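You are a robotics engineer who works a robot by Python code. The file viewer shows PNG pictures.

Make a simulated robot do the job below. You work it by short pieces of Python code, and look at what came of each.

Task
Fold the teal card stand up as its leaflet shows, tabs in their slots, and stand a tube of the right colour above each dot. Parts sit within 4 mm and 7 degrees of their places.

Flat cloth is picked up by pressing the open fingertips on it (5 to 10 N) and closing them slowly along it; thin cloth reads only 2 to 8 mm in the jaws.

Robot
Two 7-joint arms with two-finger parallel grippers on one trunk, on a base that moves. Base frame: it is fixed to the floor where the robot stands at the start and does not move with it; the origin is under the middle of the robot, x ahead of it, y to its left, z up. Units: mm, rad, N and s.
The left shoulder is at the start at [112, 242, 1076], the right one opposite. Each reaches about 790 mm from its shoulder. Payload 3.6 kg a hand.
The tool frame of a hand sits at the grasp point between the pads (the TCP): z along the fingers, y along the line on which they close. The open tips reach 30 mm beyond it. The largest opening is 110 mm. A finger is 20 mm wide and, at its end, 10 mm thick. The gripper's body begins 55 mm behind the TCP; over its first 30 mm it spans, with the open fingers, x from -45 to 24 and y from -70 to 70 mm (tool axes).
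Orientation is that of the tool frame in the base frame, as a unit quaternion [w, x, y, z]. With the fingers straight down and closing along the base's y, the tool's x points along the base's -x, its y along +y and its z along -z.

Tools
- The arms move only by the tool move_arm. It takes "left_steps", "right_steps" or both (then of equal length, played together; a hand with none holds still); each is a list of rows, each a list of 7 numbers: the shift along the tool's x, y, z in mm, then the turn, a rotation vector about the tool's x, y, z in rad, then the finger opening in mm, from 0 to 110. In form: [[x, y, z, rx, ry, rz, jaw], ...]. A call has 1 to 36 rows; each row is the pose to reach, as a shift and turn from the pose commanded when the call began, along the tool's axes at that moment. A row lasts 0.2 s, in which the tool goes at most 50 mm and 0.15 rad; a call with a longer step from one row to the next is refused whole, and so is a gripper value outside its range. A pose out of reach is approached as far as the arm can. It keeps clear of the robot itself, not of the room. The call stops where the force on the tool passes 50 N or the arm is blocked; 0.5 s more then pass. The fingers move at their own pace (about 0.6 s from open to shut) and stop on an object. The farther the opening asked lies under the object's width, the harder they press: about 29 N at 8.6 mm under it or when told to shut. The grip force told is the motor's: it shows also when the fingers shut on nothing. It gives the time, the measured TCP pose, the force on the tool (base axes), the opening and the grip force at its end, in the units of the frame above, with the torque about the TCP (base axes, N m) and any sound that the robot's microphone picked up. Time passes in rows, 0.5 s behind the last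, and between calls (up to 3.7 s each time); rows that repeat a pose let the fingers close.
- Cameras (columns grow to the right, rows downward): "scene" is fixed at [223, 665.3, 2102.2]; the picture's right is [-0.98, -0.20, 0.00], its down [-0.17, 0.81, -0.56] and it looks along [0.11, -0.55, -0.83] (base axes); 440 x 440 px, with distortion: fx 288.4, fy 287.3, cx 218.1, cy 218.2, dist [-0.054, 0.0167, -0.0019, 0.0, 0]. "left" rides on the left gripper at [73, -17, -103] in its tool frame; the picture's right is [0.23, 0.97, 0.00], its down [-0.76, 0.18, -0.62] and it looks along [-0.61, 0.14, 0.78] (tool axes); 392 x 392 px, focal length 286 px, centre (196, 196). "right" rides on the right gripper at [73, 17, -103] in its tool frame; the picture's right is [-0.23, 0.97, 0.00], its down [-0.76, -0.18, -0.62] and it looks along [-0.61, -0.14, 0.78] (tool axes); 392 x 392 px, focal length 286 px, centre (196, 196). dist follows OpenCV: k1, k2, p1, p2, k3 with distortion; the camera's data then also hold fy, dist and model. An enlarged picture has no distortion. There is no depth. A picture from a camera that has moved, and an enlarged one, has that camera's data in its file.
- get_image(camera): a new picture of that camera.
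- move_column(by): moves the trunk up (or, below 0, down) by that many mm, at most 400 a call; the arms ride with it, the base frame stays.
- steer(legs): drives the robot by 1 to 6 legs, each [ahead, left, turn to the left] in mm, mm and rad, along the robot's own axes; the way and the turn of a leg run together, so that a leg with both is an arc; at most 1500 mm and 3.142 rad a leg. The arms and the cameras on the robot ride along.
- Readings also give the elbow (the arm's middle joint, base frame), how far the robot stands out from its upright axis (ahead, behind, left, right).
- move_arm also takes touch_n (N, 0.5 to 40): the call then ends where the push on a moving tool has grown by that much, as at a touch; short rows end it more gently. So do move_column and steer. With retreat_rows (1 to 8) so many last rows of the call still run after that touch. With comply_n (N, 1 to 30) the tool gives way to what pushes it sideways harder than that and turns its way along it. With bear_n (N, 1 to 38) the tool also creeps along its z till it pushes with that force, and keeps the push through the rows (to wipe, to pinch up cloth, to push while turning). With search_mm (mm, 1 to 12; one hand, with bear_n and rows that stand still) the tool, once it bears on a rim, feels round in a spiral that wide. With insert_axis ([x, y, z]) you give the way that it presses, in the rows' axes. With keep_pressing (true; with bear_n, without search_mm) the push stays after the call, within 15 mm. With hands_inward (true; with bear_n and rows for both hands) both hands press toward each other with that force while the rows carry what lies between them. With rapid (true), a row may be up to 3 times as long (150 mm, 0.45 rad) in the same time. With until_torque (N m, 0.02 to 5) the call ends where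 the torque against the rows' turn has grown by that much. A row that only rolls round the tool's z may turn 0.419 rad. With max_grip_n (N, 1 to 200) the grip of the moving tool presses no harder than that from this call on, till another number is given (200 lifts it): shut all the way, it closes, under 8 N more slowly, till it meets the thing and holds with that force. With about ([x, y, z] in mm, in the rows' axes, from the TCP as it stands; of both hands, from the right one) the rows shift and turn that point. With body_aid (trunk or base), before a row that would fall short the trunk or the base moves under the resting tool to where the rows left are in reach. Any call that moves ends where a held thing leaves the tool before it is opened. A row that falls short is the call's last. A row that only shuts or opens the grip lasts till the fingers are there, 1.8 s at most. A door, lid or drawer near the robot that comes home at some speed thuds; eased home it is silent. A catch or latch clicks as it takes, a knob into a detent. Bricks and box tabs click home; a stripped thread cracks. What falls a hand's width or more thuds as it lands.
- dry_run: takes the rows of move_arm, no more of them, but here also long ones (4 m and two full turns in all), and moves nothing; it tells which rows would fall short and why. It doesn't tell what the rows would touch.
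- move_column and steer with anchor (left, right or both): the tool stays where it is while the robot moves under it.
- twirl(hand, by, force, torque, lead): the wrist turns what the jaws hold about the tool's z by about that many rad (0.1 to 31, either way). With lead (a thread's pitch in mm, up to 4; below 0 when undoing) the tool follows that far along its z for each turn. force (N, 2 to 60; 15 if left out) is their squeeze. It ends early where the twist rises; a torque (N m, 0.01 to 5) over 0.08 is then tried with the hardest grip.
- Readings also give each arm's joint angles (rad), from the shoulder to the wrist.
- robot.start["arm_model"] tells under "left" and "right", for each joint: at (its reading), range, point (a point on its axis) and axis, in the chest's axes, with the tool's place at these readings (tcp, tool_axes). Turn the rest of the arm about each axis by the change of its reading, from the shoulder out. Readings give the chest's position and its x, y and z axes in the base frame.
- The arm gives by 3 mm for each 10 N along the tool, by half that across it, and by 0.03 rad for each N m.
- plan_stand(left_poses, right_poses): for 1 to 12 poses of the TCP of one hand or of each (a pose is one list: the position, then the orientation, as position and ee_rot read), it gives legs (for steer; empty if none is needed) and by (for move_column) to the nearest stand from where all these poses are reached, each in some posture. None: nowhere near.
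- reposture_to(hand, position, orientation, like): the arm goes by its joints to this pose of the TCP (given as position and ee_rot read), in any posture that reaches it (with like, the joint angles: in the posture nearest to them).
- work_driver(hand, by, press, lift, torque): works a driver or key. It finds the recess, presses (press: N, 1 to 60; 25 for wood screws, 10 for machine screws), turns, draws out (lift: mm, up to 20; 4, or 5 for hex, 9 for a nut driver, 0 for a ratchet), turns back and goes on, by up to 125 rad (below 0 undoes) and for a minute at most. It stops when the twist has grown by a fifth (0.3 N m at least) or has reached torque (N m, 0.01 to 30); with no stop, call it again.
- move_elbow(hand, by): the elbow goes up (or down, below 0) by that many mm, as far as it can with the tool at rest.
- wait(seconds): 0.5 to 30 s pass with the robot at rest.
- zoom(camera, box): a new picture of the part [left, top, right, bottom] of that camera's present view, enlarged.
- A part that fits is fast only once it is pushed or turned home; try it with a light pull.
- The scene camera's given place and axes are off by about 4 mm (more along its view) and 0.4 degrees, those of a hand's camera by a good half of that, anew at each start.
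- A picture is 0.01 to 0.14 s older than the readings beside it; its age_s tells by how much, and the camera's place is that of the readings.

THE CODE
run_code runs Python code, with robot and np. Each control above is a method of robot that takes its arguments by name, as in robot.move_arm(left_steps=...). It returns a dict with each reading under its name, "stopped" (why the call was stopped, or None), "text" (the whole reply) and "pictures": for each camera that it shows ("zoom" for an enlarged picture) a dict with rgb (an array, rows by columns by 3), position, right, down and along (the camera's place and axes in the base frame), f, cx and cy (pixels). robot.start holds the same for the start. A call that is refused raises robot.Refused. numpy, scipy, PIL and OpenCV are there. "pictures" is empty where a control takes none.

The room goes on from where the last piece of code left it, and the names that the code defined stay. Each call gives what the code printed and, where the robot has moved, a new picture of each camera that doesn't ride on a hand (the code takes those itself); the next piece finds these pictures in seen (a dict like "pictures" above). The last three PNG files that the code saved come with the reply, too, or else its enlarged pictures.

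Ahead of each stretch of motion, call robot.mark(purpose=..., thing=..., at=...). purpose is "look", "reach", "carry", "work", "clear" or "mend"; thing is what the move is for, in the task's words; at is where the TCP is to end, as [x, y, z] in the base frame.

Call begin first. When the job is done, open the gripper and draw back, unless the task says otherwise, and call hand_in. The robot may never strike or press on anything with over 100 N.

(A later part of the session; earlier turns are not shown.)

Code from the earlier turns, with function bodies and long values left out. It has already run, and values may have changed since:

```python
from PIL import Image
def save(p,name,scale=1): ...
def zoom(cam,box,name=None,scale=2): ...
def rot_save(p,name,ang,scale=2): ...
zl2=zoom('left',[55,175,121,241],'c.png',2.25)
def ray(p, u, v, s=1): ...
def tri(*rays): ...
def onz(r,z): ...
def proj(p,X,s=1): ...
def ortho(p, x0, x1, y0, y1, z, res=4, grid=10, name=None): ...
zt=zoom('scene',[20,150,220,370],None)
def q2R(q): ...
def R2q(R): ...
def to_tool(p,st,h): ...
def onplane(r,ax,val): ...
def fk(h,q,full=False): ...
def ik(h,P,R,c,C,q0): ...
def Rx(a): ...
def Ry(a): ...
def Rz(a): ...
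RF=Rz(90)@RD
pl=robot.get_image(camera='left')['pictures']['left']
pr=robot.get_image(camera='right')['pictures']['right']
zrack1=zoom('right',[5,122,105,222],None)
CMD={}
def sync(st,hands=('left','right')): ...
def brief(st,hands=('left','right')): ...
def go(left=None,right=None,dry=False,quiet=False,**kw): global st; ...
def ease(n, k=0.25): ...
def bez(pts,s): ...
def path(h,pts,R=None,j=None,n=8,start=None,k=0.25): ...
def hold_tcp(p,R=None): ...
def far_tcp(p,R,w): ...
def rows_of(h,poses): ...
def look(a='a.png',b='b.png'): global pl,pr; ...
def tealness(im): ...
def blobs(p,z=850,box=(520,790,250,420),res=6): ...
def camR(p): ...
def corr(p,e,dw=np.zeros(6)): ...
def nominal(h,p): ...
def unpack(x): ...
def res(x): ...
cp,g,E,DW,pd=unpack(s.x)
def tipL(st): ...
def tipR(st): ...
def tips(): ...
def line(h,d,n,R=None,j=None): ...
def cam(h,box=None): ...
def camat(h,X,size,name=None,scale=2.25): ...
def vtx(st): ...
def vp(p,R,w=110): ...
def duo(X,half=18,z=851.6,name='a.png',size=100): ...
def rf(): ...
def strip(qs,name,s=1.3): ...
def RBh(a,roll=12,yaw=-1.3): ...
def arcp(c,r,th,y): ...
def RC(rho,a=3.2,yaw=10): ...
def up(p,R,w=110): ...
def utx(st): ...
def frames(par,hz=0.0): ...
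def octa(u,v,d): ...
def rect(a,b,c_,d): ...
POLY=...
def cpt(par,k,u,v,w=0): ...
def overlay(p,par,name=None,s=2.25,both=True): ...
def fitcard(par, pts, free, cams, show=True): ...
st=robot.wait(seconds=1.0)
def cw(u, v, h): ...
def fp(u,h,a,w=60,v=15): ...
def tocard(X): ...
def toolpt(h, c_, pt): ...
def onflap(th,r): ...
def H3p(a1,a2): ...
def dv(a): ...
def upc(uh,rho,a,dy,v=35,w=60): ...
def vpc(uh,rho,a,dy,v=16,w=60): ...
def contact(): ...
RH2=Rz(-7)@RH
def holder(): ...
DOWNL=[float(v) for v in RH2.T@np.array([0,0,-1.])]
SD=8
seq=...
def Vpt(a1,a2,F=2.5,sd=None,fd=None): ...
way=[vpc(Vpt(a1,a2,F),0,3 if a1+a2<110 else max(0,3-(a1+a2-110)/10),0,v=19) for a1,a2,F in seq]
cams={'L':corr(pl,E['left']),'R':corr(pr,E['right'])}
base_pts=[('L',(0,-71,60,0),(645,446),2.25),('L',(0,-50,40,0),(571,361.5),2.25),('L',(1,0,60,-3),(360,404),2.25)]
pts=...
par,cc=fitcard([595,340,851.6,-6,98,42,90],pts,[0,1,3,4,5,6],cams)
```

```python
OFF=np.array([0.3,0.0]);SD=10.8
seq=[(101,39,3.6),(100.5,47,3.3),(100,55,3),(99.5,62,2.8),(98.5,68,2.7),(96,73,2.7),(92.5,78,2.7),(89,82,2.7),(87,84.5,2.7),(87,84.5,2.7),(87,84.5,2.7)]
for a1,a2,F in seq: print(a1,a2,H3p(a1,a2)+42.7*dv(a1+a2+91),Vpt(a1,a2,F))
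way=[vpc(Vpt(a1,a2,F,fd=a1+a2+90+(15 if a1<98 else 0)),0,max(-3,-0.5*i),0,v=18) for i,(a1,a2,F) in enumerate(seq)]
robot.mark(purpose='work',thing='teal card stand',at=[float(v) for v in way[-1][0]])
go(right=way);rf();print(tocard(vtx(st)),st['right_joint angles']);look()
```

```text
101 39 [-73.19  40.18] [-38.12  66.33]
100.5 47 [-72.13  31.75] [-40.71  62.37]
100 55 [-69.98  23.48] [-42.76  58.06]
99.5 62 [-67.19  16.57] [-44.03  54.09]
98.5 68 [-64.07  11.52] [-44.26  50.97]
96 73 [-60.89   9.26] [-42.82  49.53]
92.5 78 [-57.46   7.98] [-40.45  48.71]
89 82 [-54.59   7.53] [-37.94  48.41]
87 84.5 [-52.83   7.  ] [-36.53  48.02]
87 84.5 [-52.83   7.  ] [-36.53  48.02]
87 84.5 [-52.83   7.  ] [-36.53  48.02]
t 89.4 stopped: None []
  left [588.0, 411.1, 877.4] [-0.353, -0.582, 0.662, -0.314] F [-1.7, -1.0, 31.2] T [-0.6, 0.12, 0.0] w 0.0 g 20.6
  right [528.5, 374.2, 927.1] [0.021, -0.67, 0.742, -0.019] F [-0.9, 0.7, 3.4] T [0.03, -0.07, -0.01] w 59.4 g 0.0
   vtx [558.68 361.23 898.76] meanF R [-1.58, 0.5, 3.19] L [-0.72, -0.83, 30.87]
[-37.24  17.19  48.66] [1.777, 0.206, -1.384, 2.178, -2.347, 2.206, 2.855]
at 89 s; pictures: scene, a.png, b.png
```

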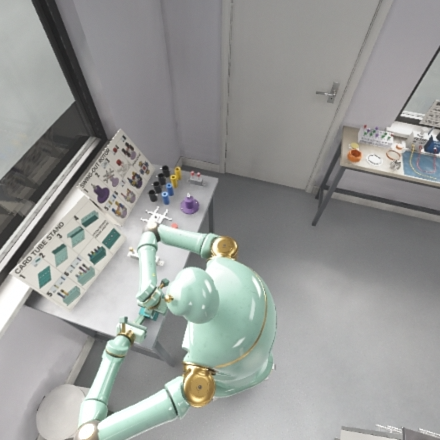

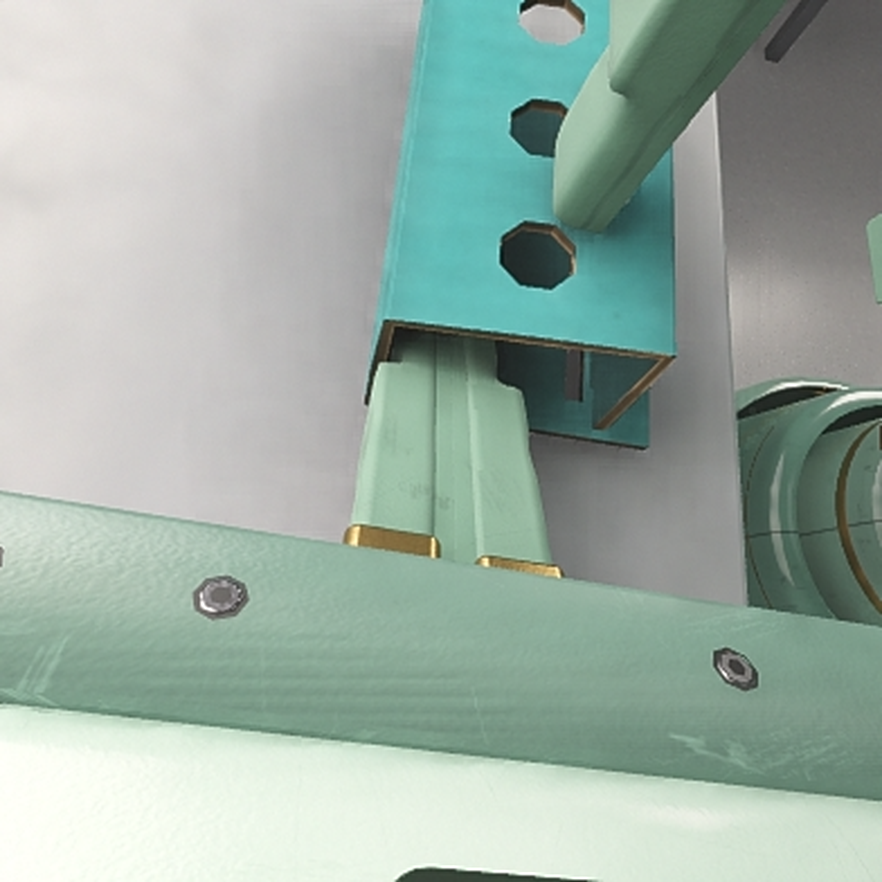

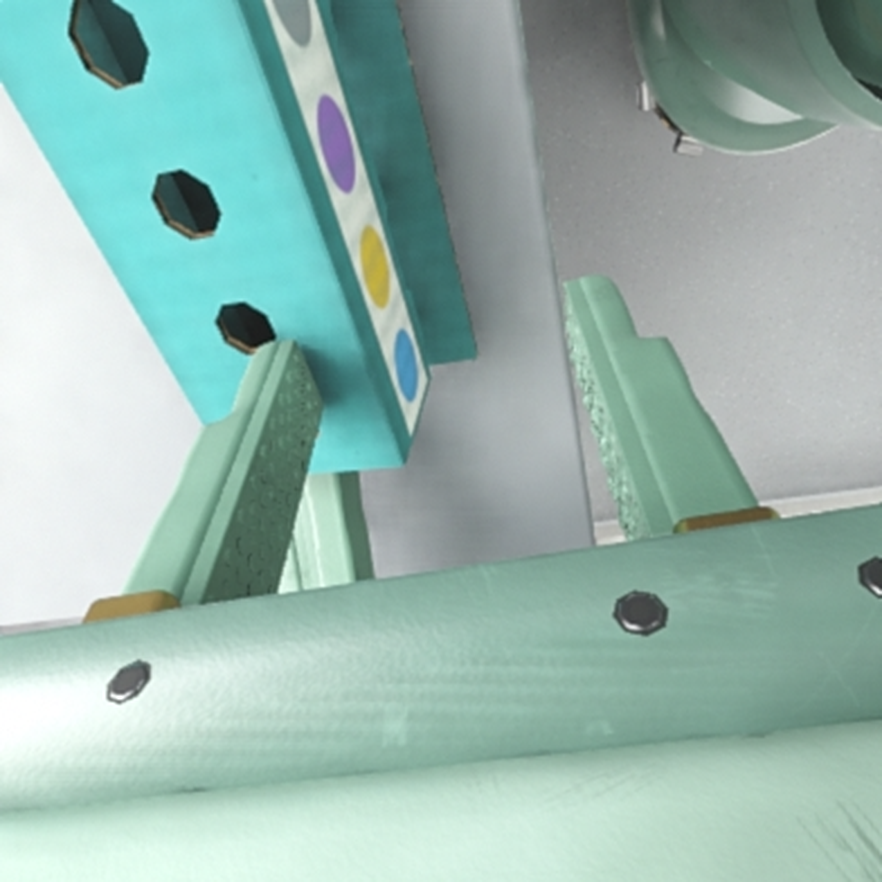

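```python
zq=cam('left',[235,135,315,215]);save(zq,'c.png',2.25)
cams={'L':corr(pl,E['left']),'R':corr(pr,E['right'])}
base_pts=[('L',(0,-71,60,0),(649.5,446),2.25),('L',(1,0,60,-3),(365,403),2.25),('R',(0,-71,60,0),(477,358),2.25)]
pts=base_pts+[('L',(2,25,43.5,-3),(538,255.5),2.25),('L',(2,0,60,-3),(390,320),2.25),('L',(2,50,60,-3),(670,355),2.25),('L',(3,39.7,60,0),(593,428),2.25),('R',(3,39.7,60,-3),(432,378),2.25),('R',(3,0,60,-3),(405,465),2.25),('R',(2,25,-14.5,-3),(186.5,204),2.25),('R',(2,25,-43.5,-3),(109,40),2.25)]
par,cc=fitcard([595,340,851.6,-6,90,80,90],pts,[0,1,3,4,5,6],cams)
contact();overlay(cc['L'],par,'a.png');
```

```text
card [594.02 339.74 851.6   -5.99  90.91  82.77  90.13] res px [ 0.7  1.6 -2.3 -0.2  2.   0.4 -0.8  0.8  0.6 -1.8  0.8 -0.8  0.3  0.6 -0.5 -0.3  0.8 -0.8 -0.6  0.2 -0.3  0.3] {'L': array([ 1.47, -0.31,  1.88]), 'R': array([-1.47,  0.31,  0.13])}
V card [-37.53  17.23  48.39] on top panel [37.35 17.23 -3.79] cmd [-36.06  18.51  48.01] tab tip [-54.97   0.     5.05]
at 89 s; pictures: c.png, a.png
```

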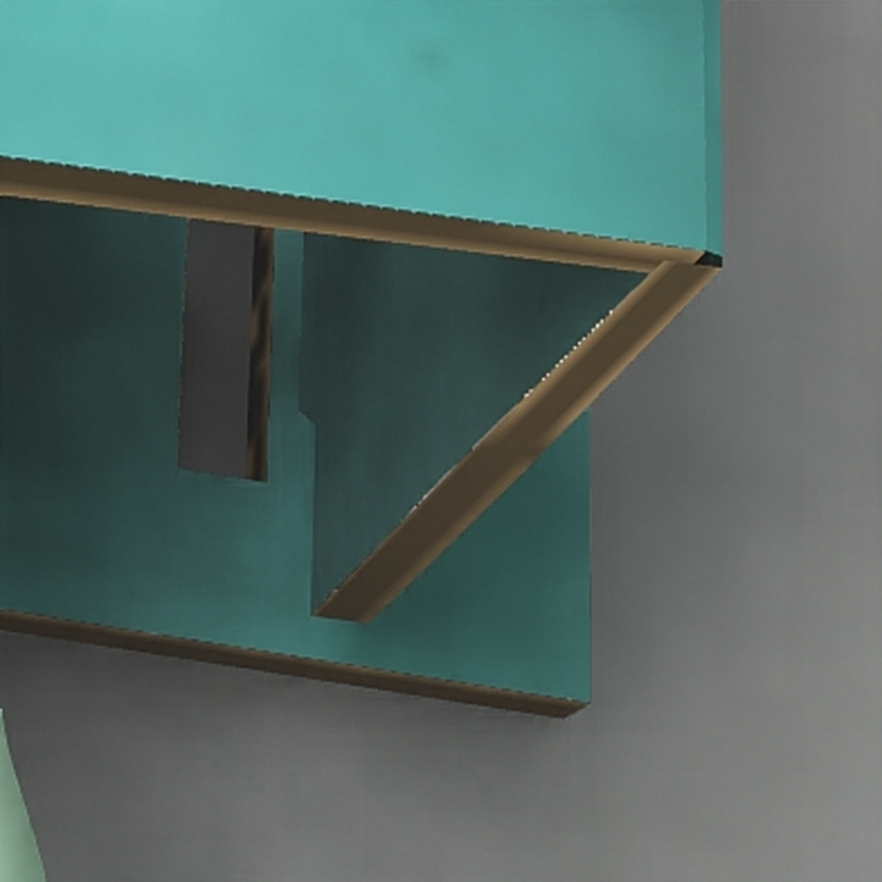

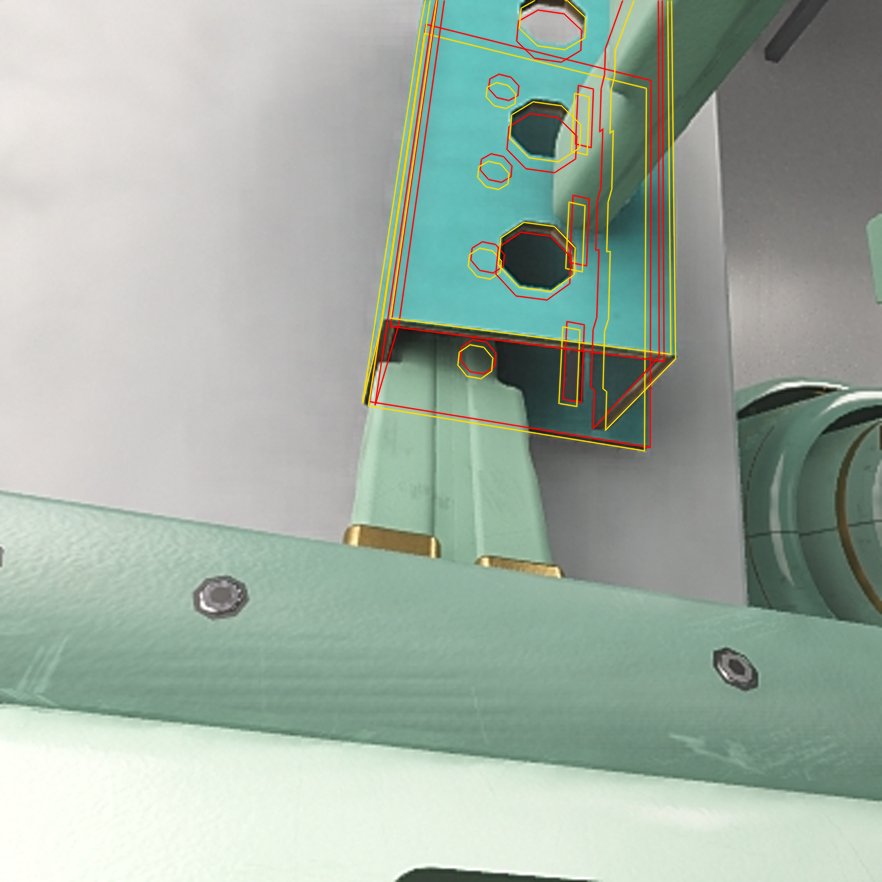

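```python
def nudge(du,dh,n=3,hold=2,**kw):
    w=line('right',Rz(par[3])@np.array([du,0,dh]),n);go(right=w+[w[-1]]*hold,**kw);rf();print([l for l in st['text'].split('\n') if not any(l.startswith(k) for k in('left','right','clock','trunk','robot','stands','chest'))])
robot.mark(purpose='work',thing='tabs of the teal card stand',at=[float(v) for v in CMD['right'][0]+Rz(par[3])@np.array([2,0,-5])])
nudge(2.5,-2.0)
zq=cam('left',[235,135,315,215]);save(zq,'c.png',2.25);look('a.png',None)
```

```text
t 90.5 stopped: None []
  left [588.0, 411.1, 877.4] [-0.353, -0.582, 0.662, -0.314] F [-0.6, 0.7, 30.1] T [-0.6, 0.08, 0.0] w 0.0 g 20.6
  right [531.4, 375.6, 924.5] [0.021, -0.67, 0.742, -0.019] F [-1.3, -0.7, 2.9] T [0.0, -0.08, -0.01] w 59.4 g 0.0
   vtx [561.58 362.63 896.16] meanF R [-1.21, -0.09, 3.19] L [-0.99, -0.25, 30.61]
[]
at 91 s; pictures: scene, c.png, a.png
```

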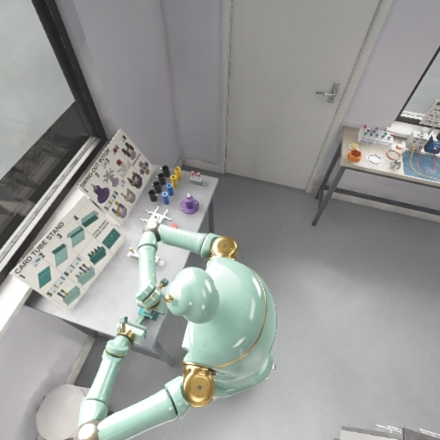

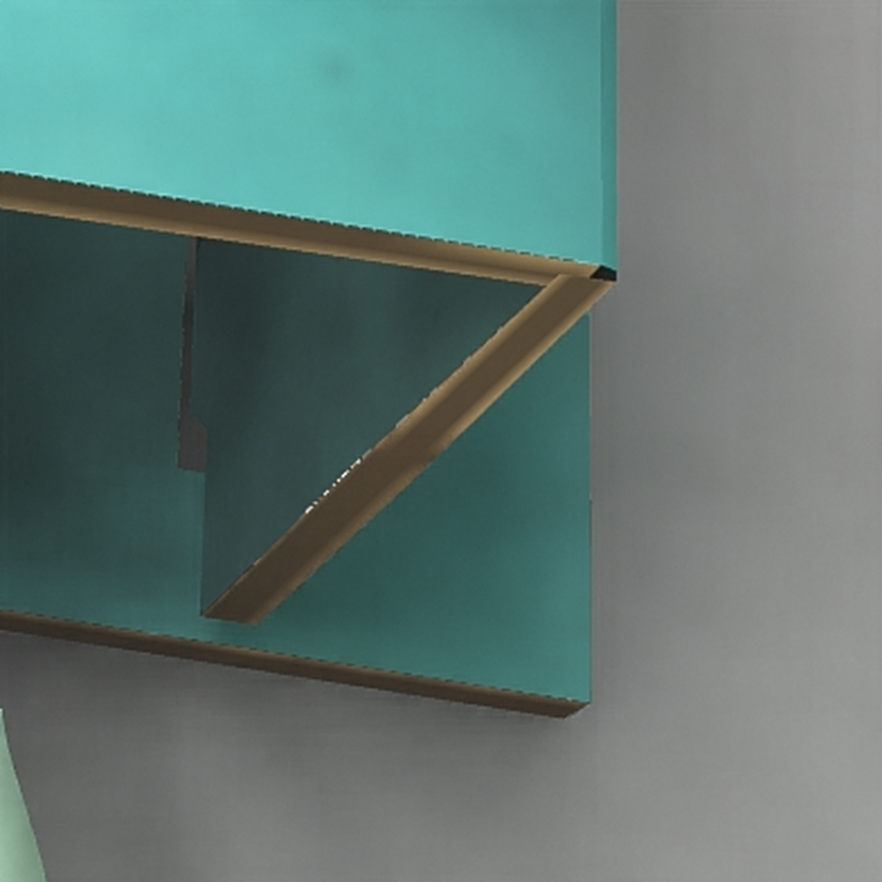

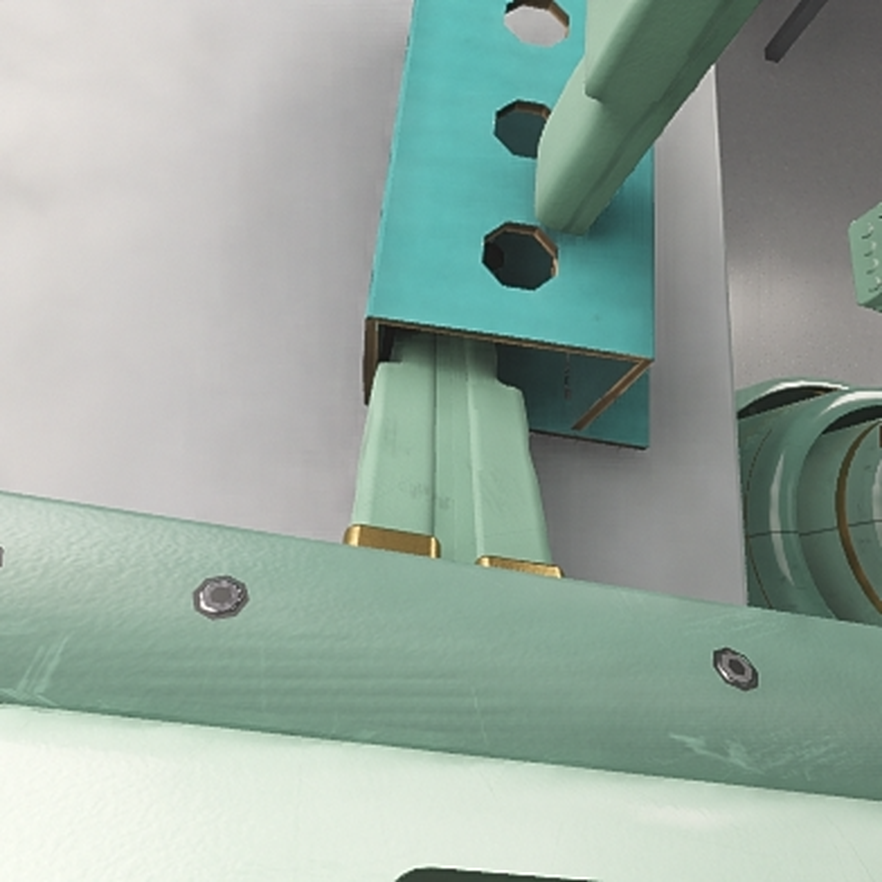

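```python
P0,R0,j0=CMD['right']
way=[(P0+Rz(par[3])@np.array([du,0,dh]),R0,j0) for du,dh in[(-1.1,-0.7),(-2.2,-1.5),(-3.2,-2.4),(-3.6,-3.4),(-3.7,-4.6),(-3.7,-5.8),(-3.7,-5.8),(-3.7,-5.8)]]
go(right=way);rf();print(st['text'])
zq=cam('left',[235,135,315,215]);save(zq,'c.png',2.25);look()
```

```text
t 92.2 stopped: None [('heard', 'click, click, click')]
  left [588.1, 411.1, 877.4] [-0.353, -0.582, 0.661, -0.316] F [0.0, -0.6, 30.4] T [-0.6, 0.07, 0.0] w 0.0 g 20.5
  right [527.5, 375.5, 922.3] [0.024, -0.669, 0.743, -0.024] F [0.3, -2.4, 12.5] T [-0.11, -0.4, 0.02] w 60.3 g 0.7
   vtx [558.4  362.3  894.38] meanF R [0.49, -2.66, 12.17] L [-0.37, -0.08, 30.77]
clock: 92.2
left_position: [588.1, 411.1, 877.4]
left_ee_rot: [-0.353, -0.582, 0.661, -0.316]
left_ft_force: [0.0, -0.6, 30.4]
left_mean force: [-0.37, -0.08, 30.77]
left_still pressing with: 30
left_wrist_torque: [-0.6, 0.07, 0.0]
left_width: 0.0
left_grasp_force: 20.5
left_joint angles: [-1.033, 2.426, 0.897, 2.161, -0.501, 0.298, -1.478]
left_elbow: [535.6, 807.0, 1127.8]
right_position: [527.5, 375.5, 922.3]
right_ee_rot: [0.024, -0.669, 0.743, -0.024]
right_ft_force: [0.3, -2.4, 12.5]
right_mean force: [0.49, -2.66, 12.17]
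right_wrist_torque: [-0.11, -0.4, 0.02]
right_width: 60.3
right_grasp_force: 0.7
right_joint angles: [1.773, 0.201, -1.4, 2.182, -2.363, 2.203, 2.866]
right_elbow: [604.4, 104.3, 1062.1]
right joints allow a turn about the tool's z of: [0.524, -6.109]
trunk travel left (down, up): [-195.0, 569.0]
robot x, y, heading: [181.2, 379.7, 0.002]
stands out: [484.0, 309.0, 504.0, 344.0]
chest position: [271.7, 379.3, 1081.0]
chest axes: [[0.9667, 0.0014, -0.2559], [-0.0014, 1.0, 0.0002], [0.2559, 0.0002, 0.9667]]
heard: click, click, click
at 92 s; pictures: scene, c.png, a.png, b.png
```

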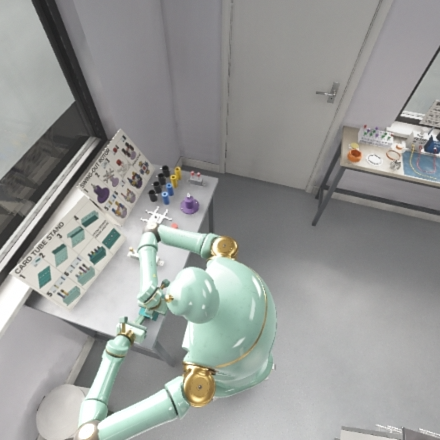

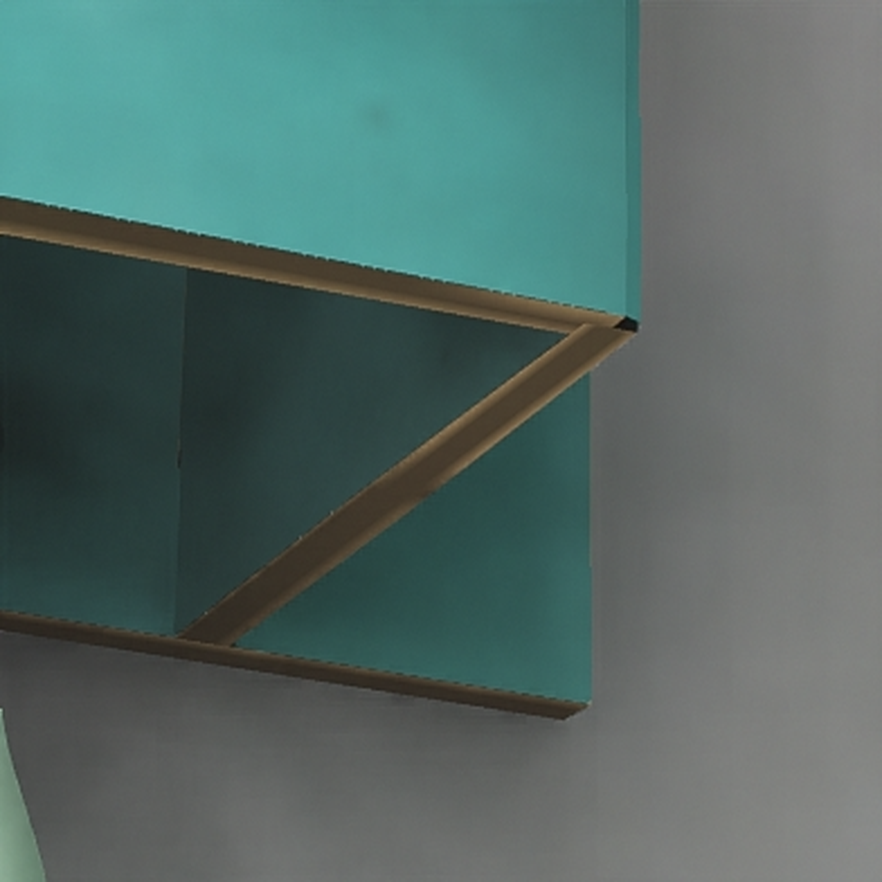

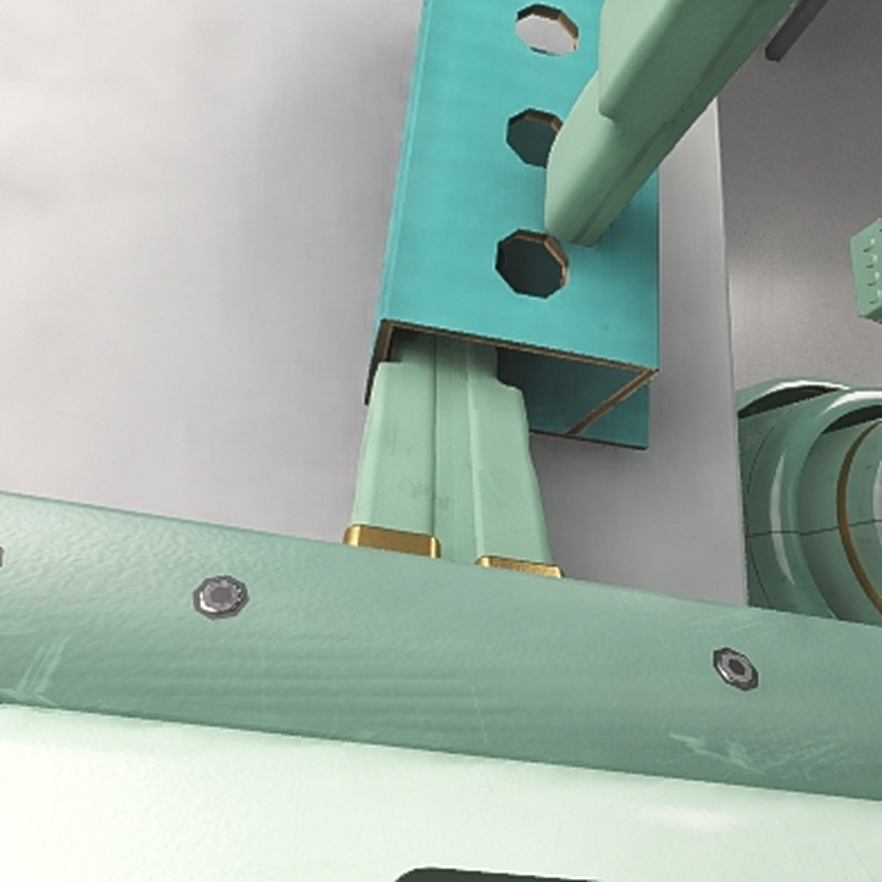

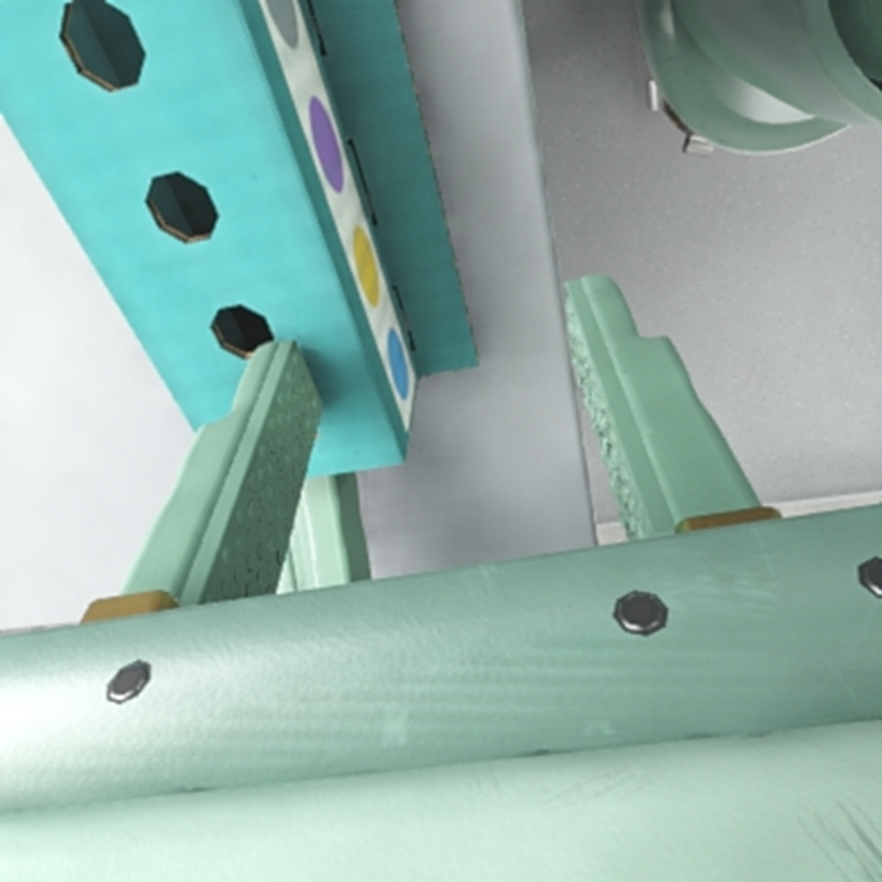

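```python
P0,R0,j0=CMD['right']
robot.mark(purpose='clear',thing='teal card stand',at=[float(v) for v in P0+(0,0,22)])
go(right=[(P0+(0,0,dh),R0,j0) for dh in(2,4,7,13,22)])
zq=cam('left',[235,135,315,215]);save(zq,'c.png',2.25);look()
```

```text
t 93.7 stopped: None []
  left [588.3, 411.2, 877.4] [-0.354, -0.581, 0.661, -0.315] F [-1.3, 0.0, 30.7] T [-0.57, 0.09, -0.03] w 0.0 g 21.4
  right [529.1, 374.3, 939.6] [0.017, -0.669, 0.742, -0.019] F [0.7, 0.3, 0.5] T [0.01, -0.02, -0.02] w 59.9 g 0.0
at 94 s; pictures: scene, c.png, a.png, b.png
```

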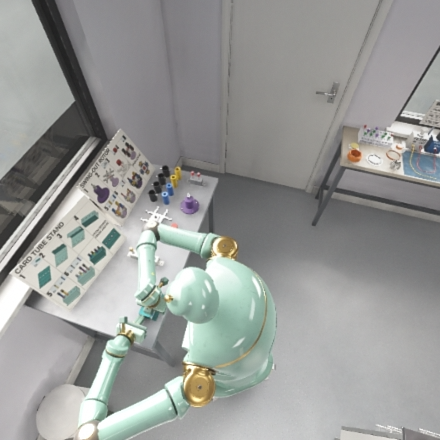

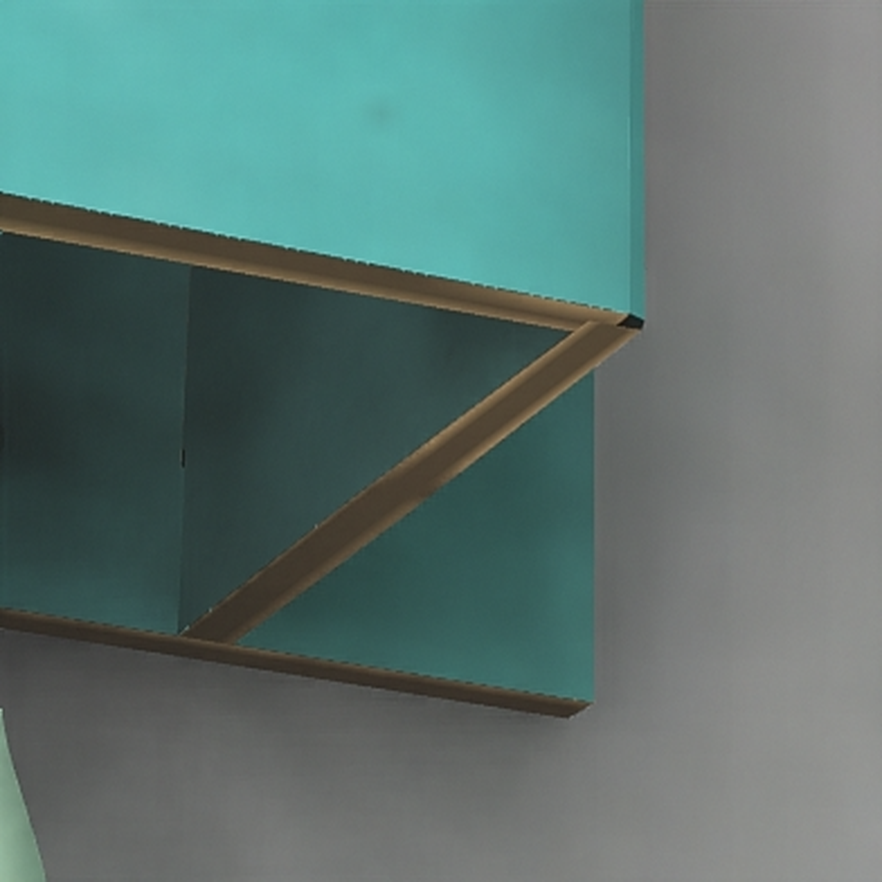

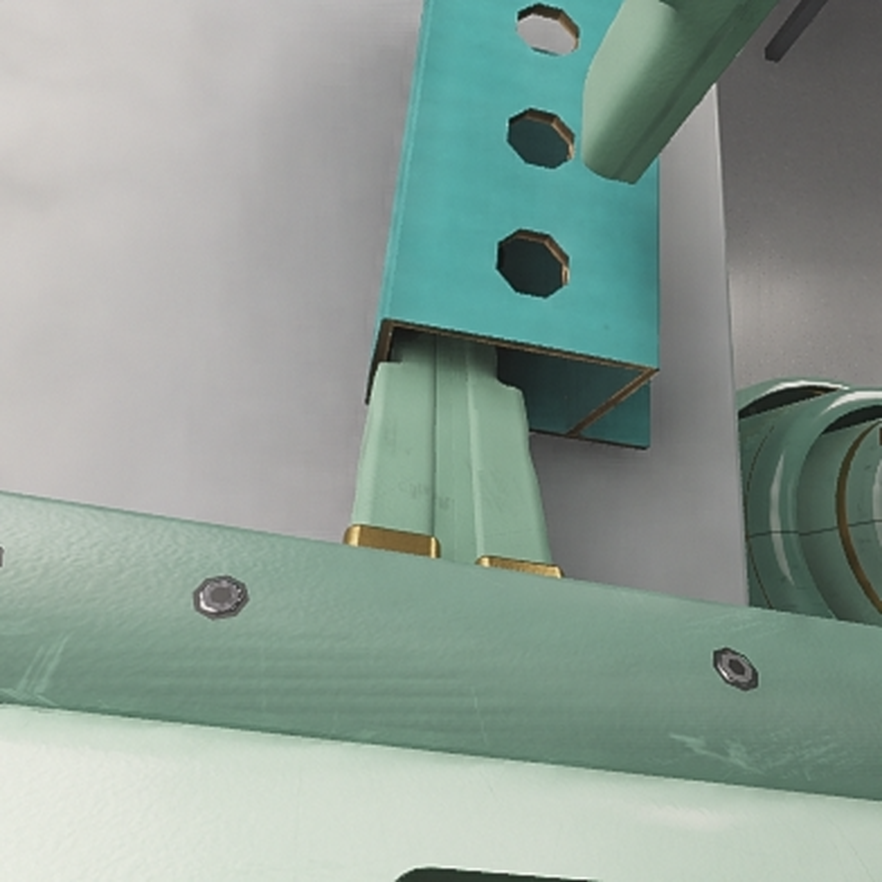

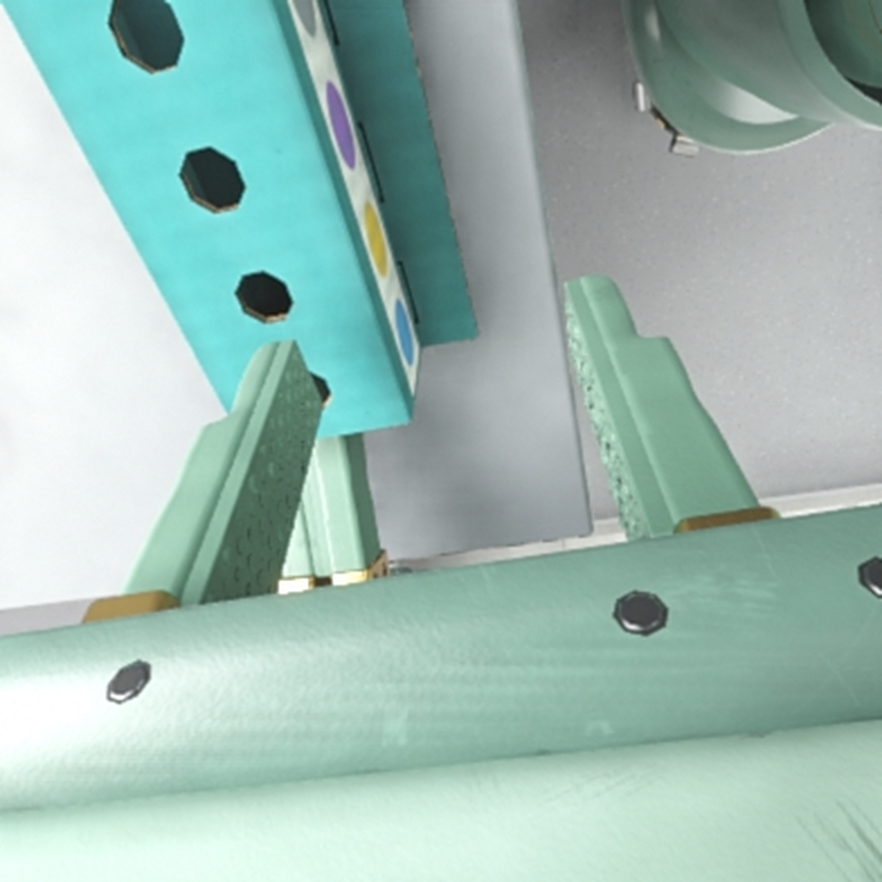

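```python
cams={'L':corr(pl,E['left']),'R':corr(pr,E['right'])}
pts=[('L',(0,-71,60,0),(650,446),2.25),('L',(1,0,60,-3),(365.5,402),2.25),('R',(0,-71,60,0),(479,338),2.25),('L',(2,25,43.5,-3),(533,262.5),2.25),('L',(2,25,14.5,-3),(540.5,138.5),2.25),('L',(2,25,-14.5,-3),(547.5,29.5),2.25),('L',(2,0,60,-3),(388,320),2.25),('L',(2,50,60,-3),(655,367),2.25),('L',(3,40.5,60,0),(566,433),2.25),('R',(2,25,-43.5,-3),(146.5,31),2.25),('R',(2,25,-14.5,-3),(212,180),2.25),('R',(2,25,14.5,-3),(264,297),2.25),('R',(2,50,60,-3),(409,425),2.25)]
par,cc=fitcard([595,340,851.6,-6,90,90,90],pts,[0,1,3,4,5,6],cams)
zr_s=cam('scene',[118,232,174,288]);save(zr_s,'a.png',2)
zt_=corr(zt,E['scene']);im=zt['rgb'][170:250,210:300];Image.fromarray(im).resize((900,800),Image.BICUBIC).save('b.png')
save(zrack1,'c.png',2.25)
```

```text
card [594.28 341.09 851.6   -5.68  90.09  90.1   89.85] res px [ 1.6  0.6 -2.9  0.7  1.6 -1.  -1.   0.8 -0.3  0.4 -0.2  1.2  0.4 -2.4  1.7 -0.8 -0.   0.2 -0.2 -0.3  0.4  0.6  0.   0.7 -1.1 -0.8] {'L': array([1.1 , 0.29, 1.07]), 'R': array([-1.1 , -0.29, -0.59])}
at 94 s; pictures: a.png, b.png, c.png
```

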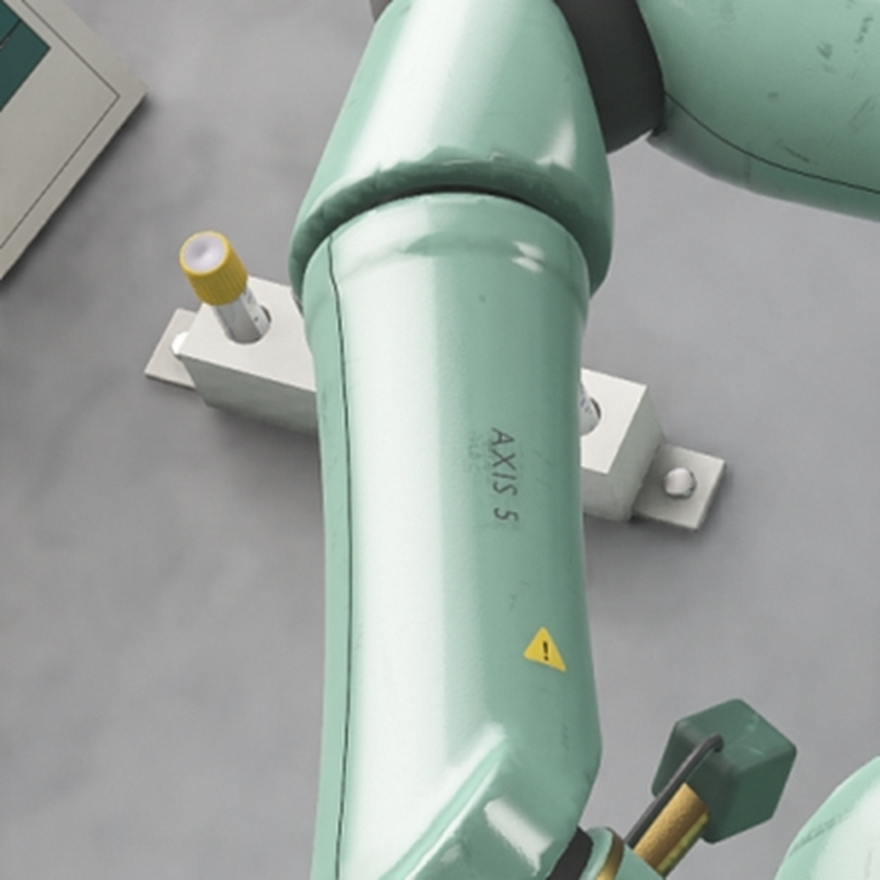

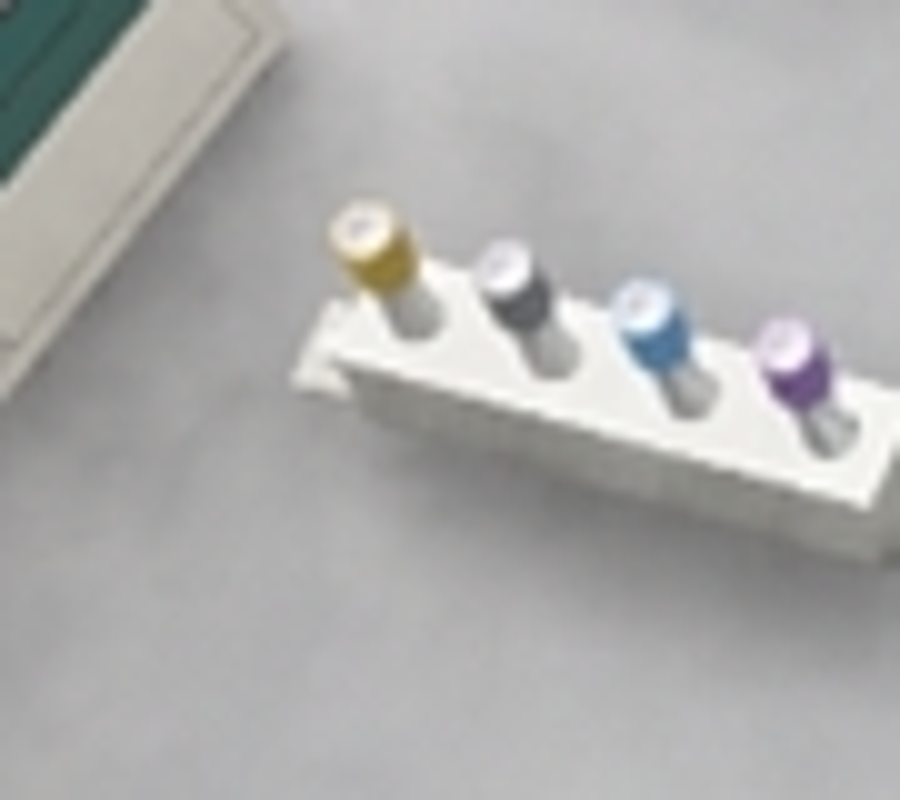

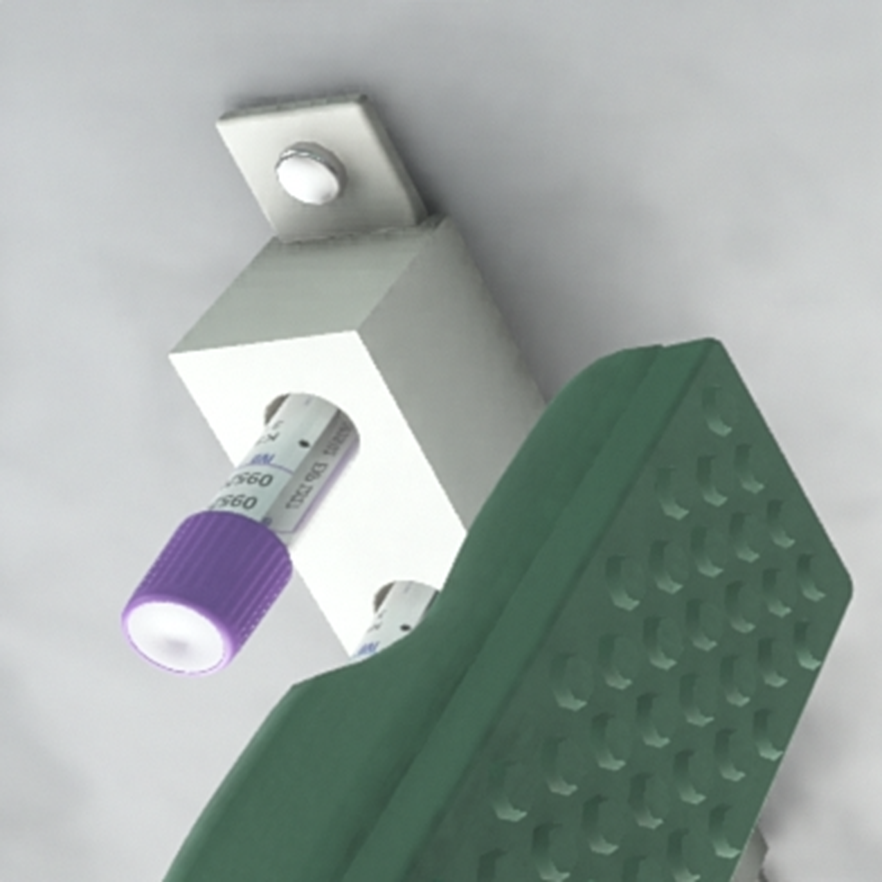

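```python
zk=corr(zrack1,E['right']);zk2=corr(zl2,E['left'])
print('corner top L',*tri(ray(zk,357,332,2.25),ray(zk2,484,504,2.25),ray(zr_s,610,475,2)))
print('corner top R',*tri(ray(zk,169,354,2.25),ray(zk2,248,452,2.25),ray(zr_s,646,385,2)))
print('corner bot L',*tri(ray(zk,443,216,2.25),ray(zk2,557,332,2.25),ray(zr_s,628,519,2)))
def rt(u,v): return ray(zt_,210+u/10,170+v/10)
Xp,e=tri(ray(zk,177,635,2.25),rt(785,345));print('purple top',Xp,e)
print('purple hole',*tri(ray(zk,312,429,2.25),ray(zk2,358,566,2.25),rt(830,432)))
CAP={k:onz(rt(*uv),Xp[2]) for k,uv in dict(yellow=(362,229),grey=(505,267),blue=(643,306),purple=(785,345)).items()}
print(CAP,onz(ray(zr_s,206,255,2),Xp[2]))
ortho(zk,Xp[0]-20,Xp[0]+20,Xp[1]-20,Xp[1]+20,Xp[2],res=20,grid=5,name='a.png');
```

```text
corner top L [602.74 157.26 883.58] [0.55, 0.19, 0.44]
corner top R [601.02 126.79 882.85] [0.27, 0.09, 0.28]
corner bot L [603.17 156.17 847.78] [0.29, 0.92, 0.66]
purple top [618.91 143.03 933.62] [0.14, 0.14]
purple hole [617.69 140.77 883.6 ] [0.33, 0.07, 0.29]
{'yellow': array([725.88, 134.34, 933.62]), 'grey': array([689.58, 137.02, 933.62]), 'blue': array([654.62, 140.16, 933.62]), 'purple': array([619.04, 143.09, 933.62])} [724.71 134.99 933.62]
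at 94 s; pictures: a.png
```

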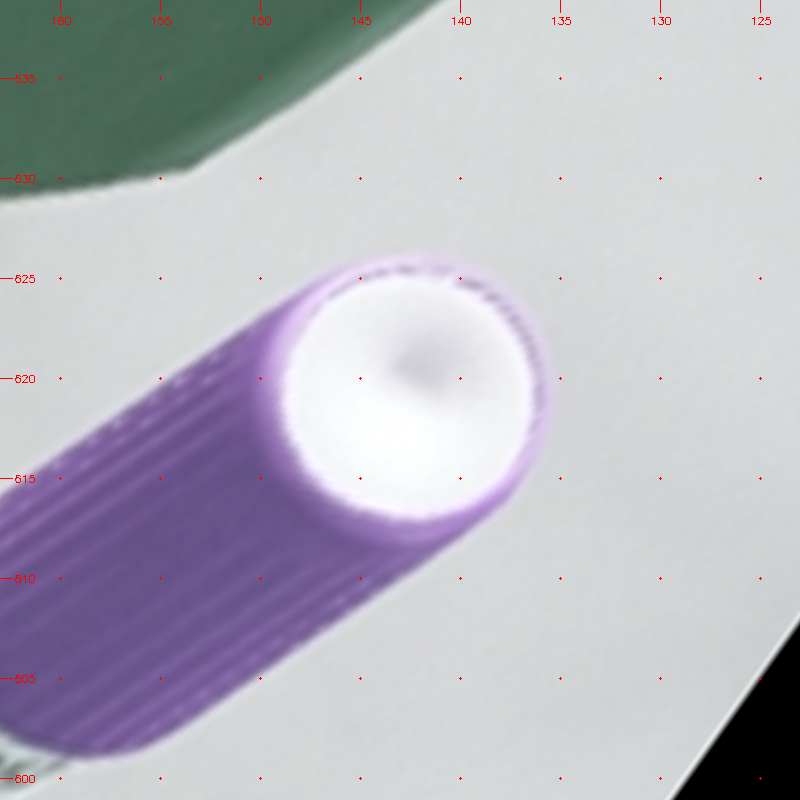

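```python
RG=Rz(-5)@RF
hc=tocard(tipL(st));print(hc)
PL0=hold_tcp(cw(hc[0],hc[1],hc[2]-8.5),RH2);CMD['left']=(PL0,RH2,0)
RH3=Rz(-7)@Rx(-68)@RF
Lw=[(hold_tcp(cw(hc[0]+du,hc[1]+dv_,hc[2]+dh),RH2),RH2,0) for du,dv_,dh in[(0,0,-5),(-0.5,0,-1),(-2,1,2.5),(-4.5,6,4.5),(-7,15,6),(-9,28,8)]]
L2=path('left',[hold_tcp(cw(-25,100,25),RH2),hold_tcp(cw(-35,102,68),RH3)],RH3,110,n=9,start=Lw[-1],k=0.15);L2[0]=(L2[0][0],L2[0][1],0);L2[1]=(L2[1][0],L2[1][1],0)
Lw+=L2
P0=CMD['right'][0];T=CAP['blue']+(0,0,30+12)
Rw=path('right',[P0+(10,-30,70),T+(-5,20,45),T],RG,27,n=15)
r=go(Lw,Rw,dry=True)
if 'every row' in r['text']:
    robot.mark(purpose='reach',thing='blue tube',at=[float(v) for v in CAP['blue']+(0,0,13)])
    go(Lw,Rw);print(T,st['right_elbow']);look()
```

```text
[-13.28  49.64   2.44]
every row is in reach
t 97.2 stopped: None []
  left [572.8, 470.5, 937.2] [-0.419, -0.549, 0.622, -0.369] F [-0.8, 0.3, 0.5] T [0.0, -0.01, 0.0] w 109.9 g 0.0
  right [655.3, 140.1, 974.6] [-0.001, -0.675, 0.738, -0.001] F [0.2, 1.0, 0.0] T [-0.03, -0.02, 0.02] w 26.9 g 0.1
[654.62 140.16 975.62] [494.5, -93.5, 1107.4]
at 97 s; pictures: scene, a.png, b.png
```

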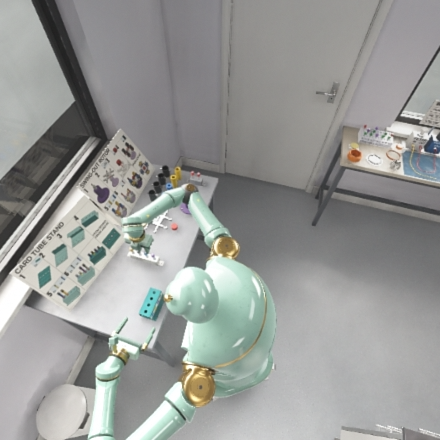

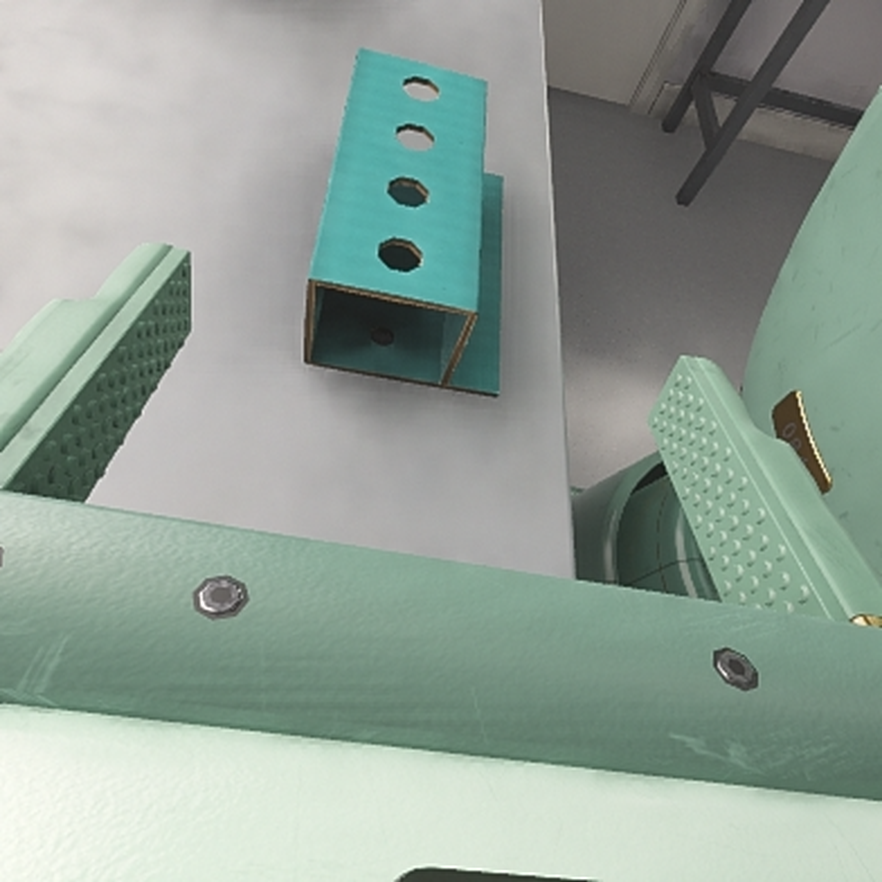

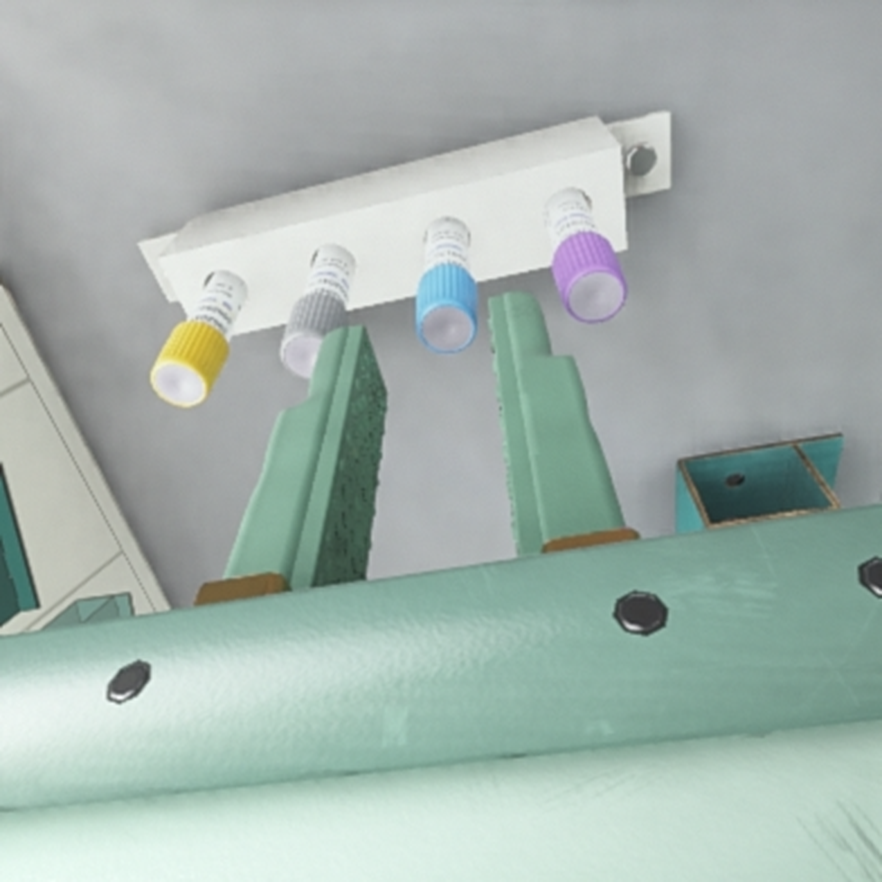

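```python
cR=corr(pr,E['right']);cL=corr(pl,E['left'])
tcpc=toolpt('right',cR,(0,0,0));print('tcp by cam',tcpc)
for k,uv in dict(yellow=(179,384),grey=(308,354),blue=(447,327),purple=(596,296)).items(): print(k,onz(ray(cR,*uv,2.25),933.3)-tcpc,CAP[k]-CMD['right'][0])
for k,uv in dict(yellow=(226,292),grey=(334,264),blue=(448,238),purple=(567,209)).items(): print(k,'hole',onz(ray(cR,*uv,2.25),883.5)-tcpc)
pts=[('L',(0,-71,60,0),(500,392),2.25),('L',(0,-71,-60,0),(504,176),2.25),('L',(1,0,60,-3),(304,361),2.25),('L',(2,25,43.5,-3),(400.5,255),2.25),('L',(2,25,14.5,-3),(408,192.5),2.25),('L',(2,25,-14.5,-3),(414.5,137),2.25),('L',(2,25,-43.5,-3),(420.5,88),2.25),('L',(0,-25,43.5,0),(383,336),2.25)]
parS,ccS=fitcard([594,341,851.6,-5.7,90,90,90],pts,[0,1,3],{'L':cL})
overlay(ccS['L'],parS,'a.png');camat('right',CAP['blue']-(0,0,20),90,'b.png');cam_s=cam('scene',[118,232,174,288]);save(cam_s,'c.png',2)
```

```text
tcp by cam [657.84 140.55 974.19]
yellow [ 69.2   -4.15 -40.89] [ 71.26  -5.83 -42.  ]
grey [ 33.38  -1.92 -40.89] [ 34.96  -3.14 -42.  ]
blue [ -2.1    1.69 -40.89] [  0.   0. -42.]
purple [-37.9    4.81 -40.89] [-35.58   2.93 -42.  ]
yellow hole [ 69.13  -6.46 -90.69]
grey hole [ 32.57  -4.32 -90.69]
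blue hole [ -3.43  -1.17 -90.69]
purple hole [-39.12   1.42 -90.69]
card [594.45 339.5  851.6   -5.44  90.    90.    90.  ] res px [ 1.6  0.9 -0.   0.5 -0.8  0.7 -0.  -1.1 -0.  -1.  -0.  -0.2 -0.2  0.5 -0.3 -0.4] {'L': array([0.  , 0.  , 0.94])}
at 97 s; pictures: a.png, b.png, c.png
```

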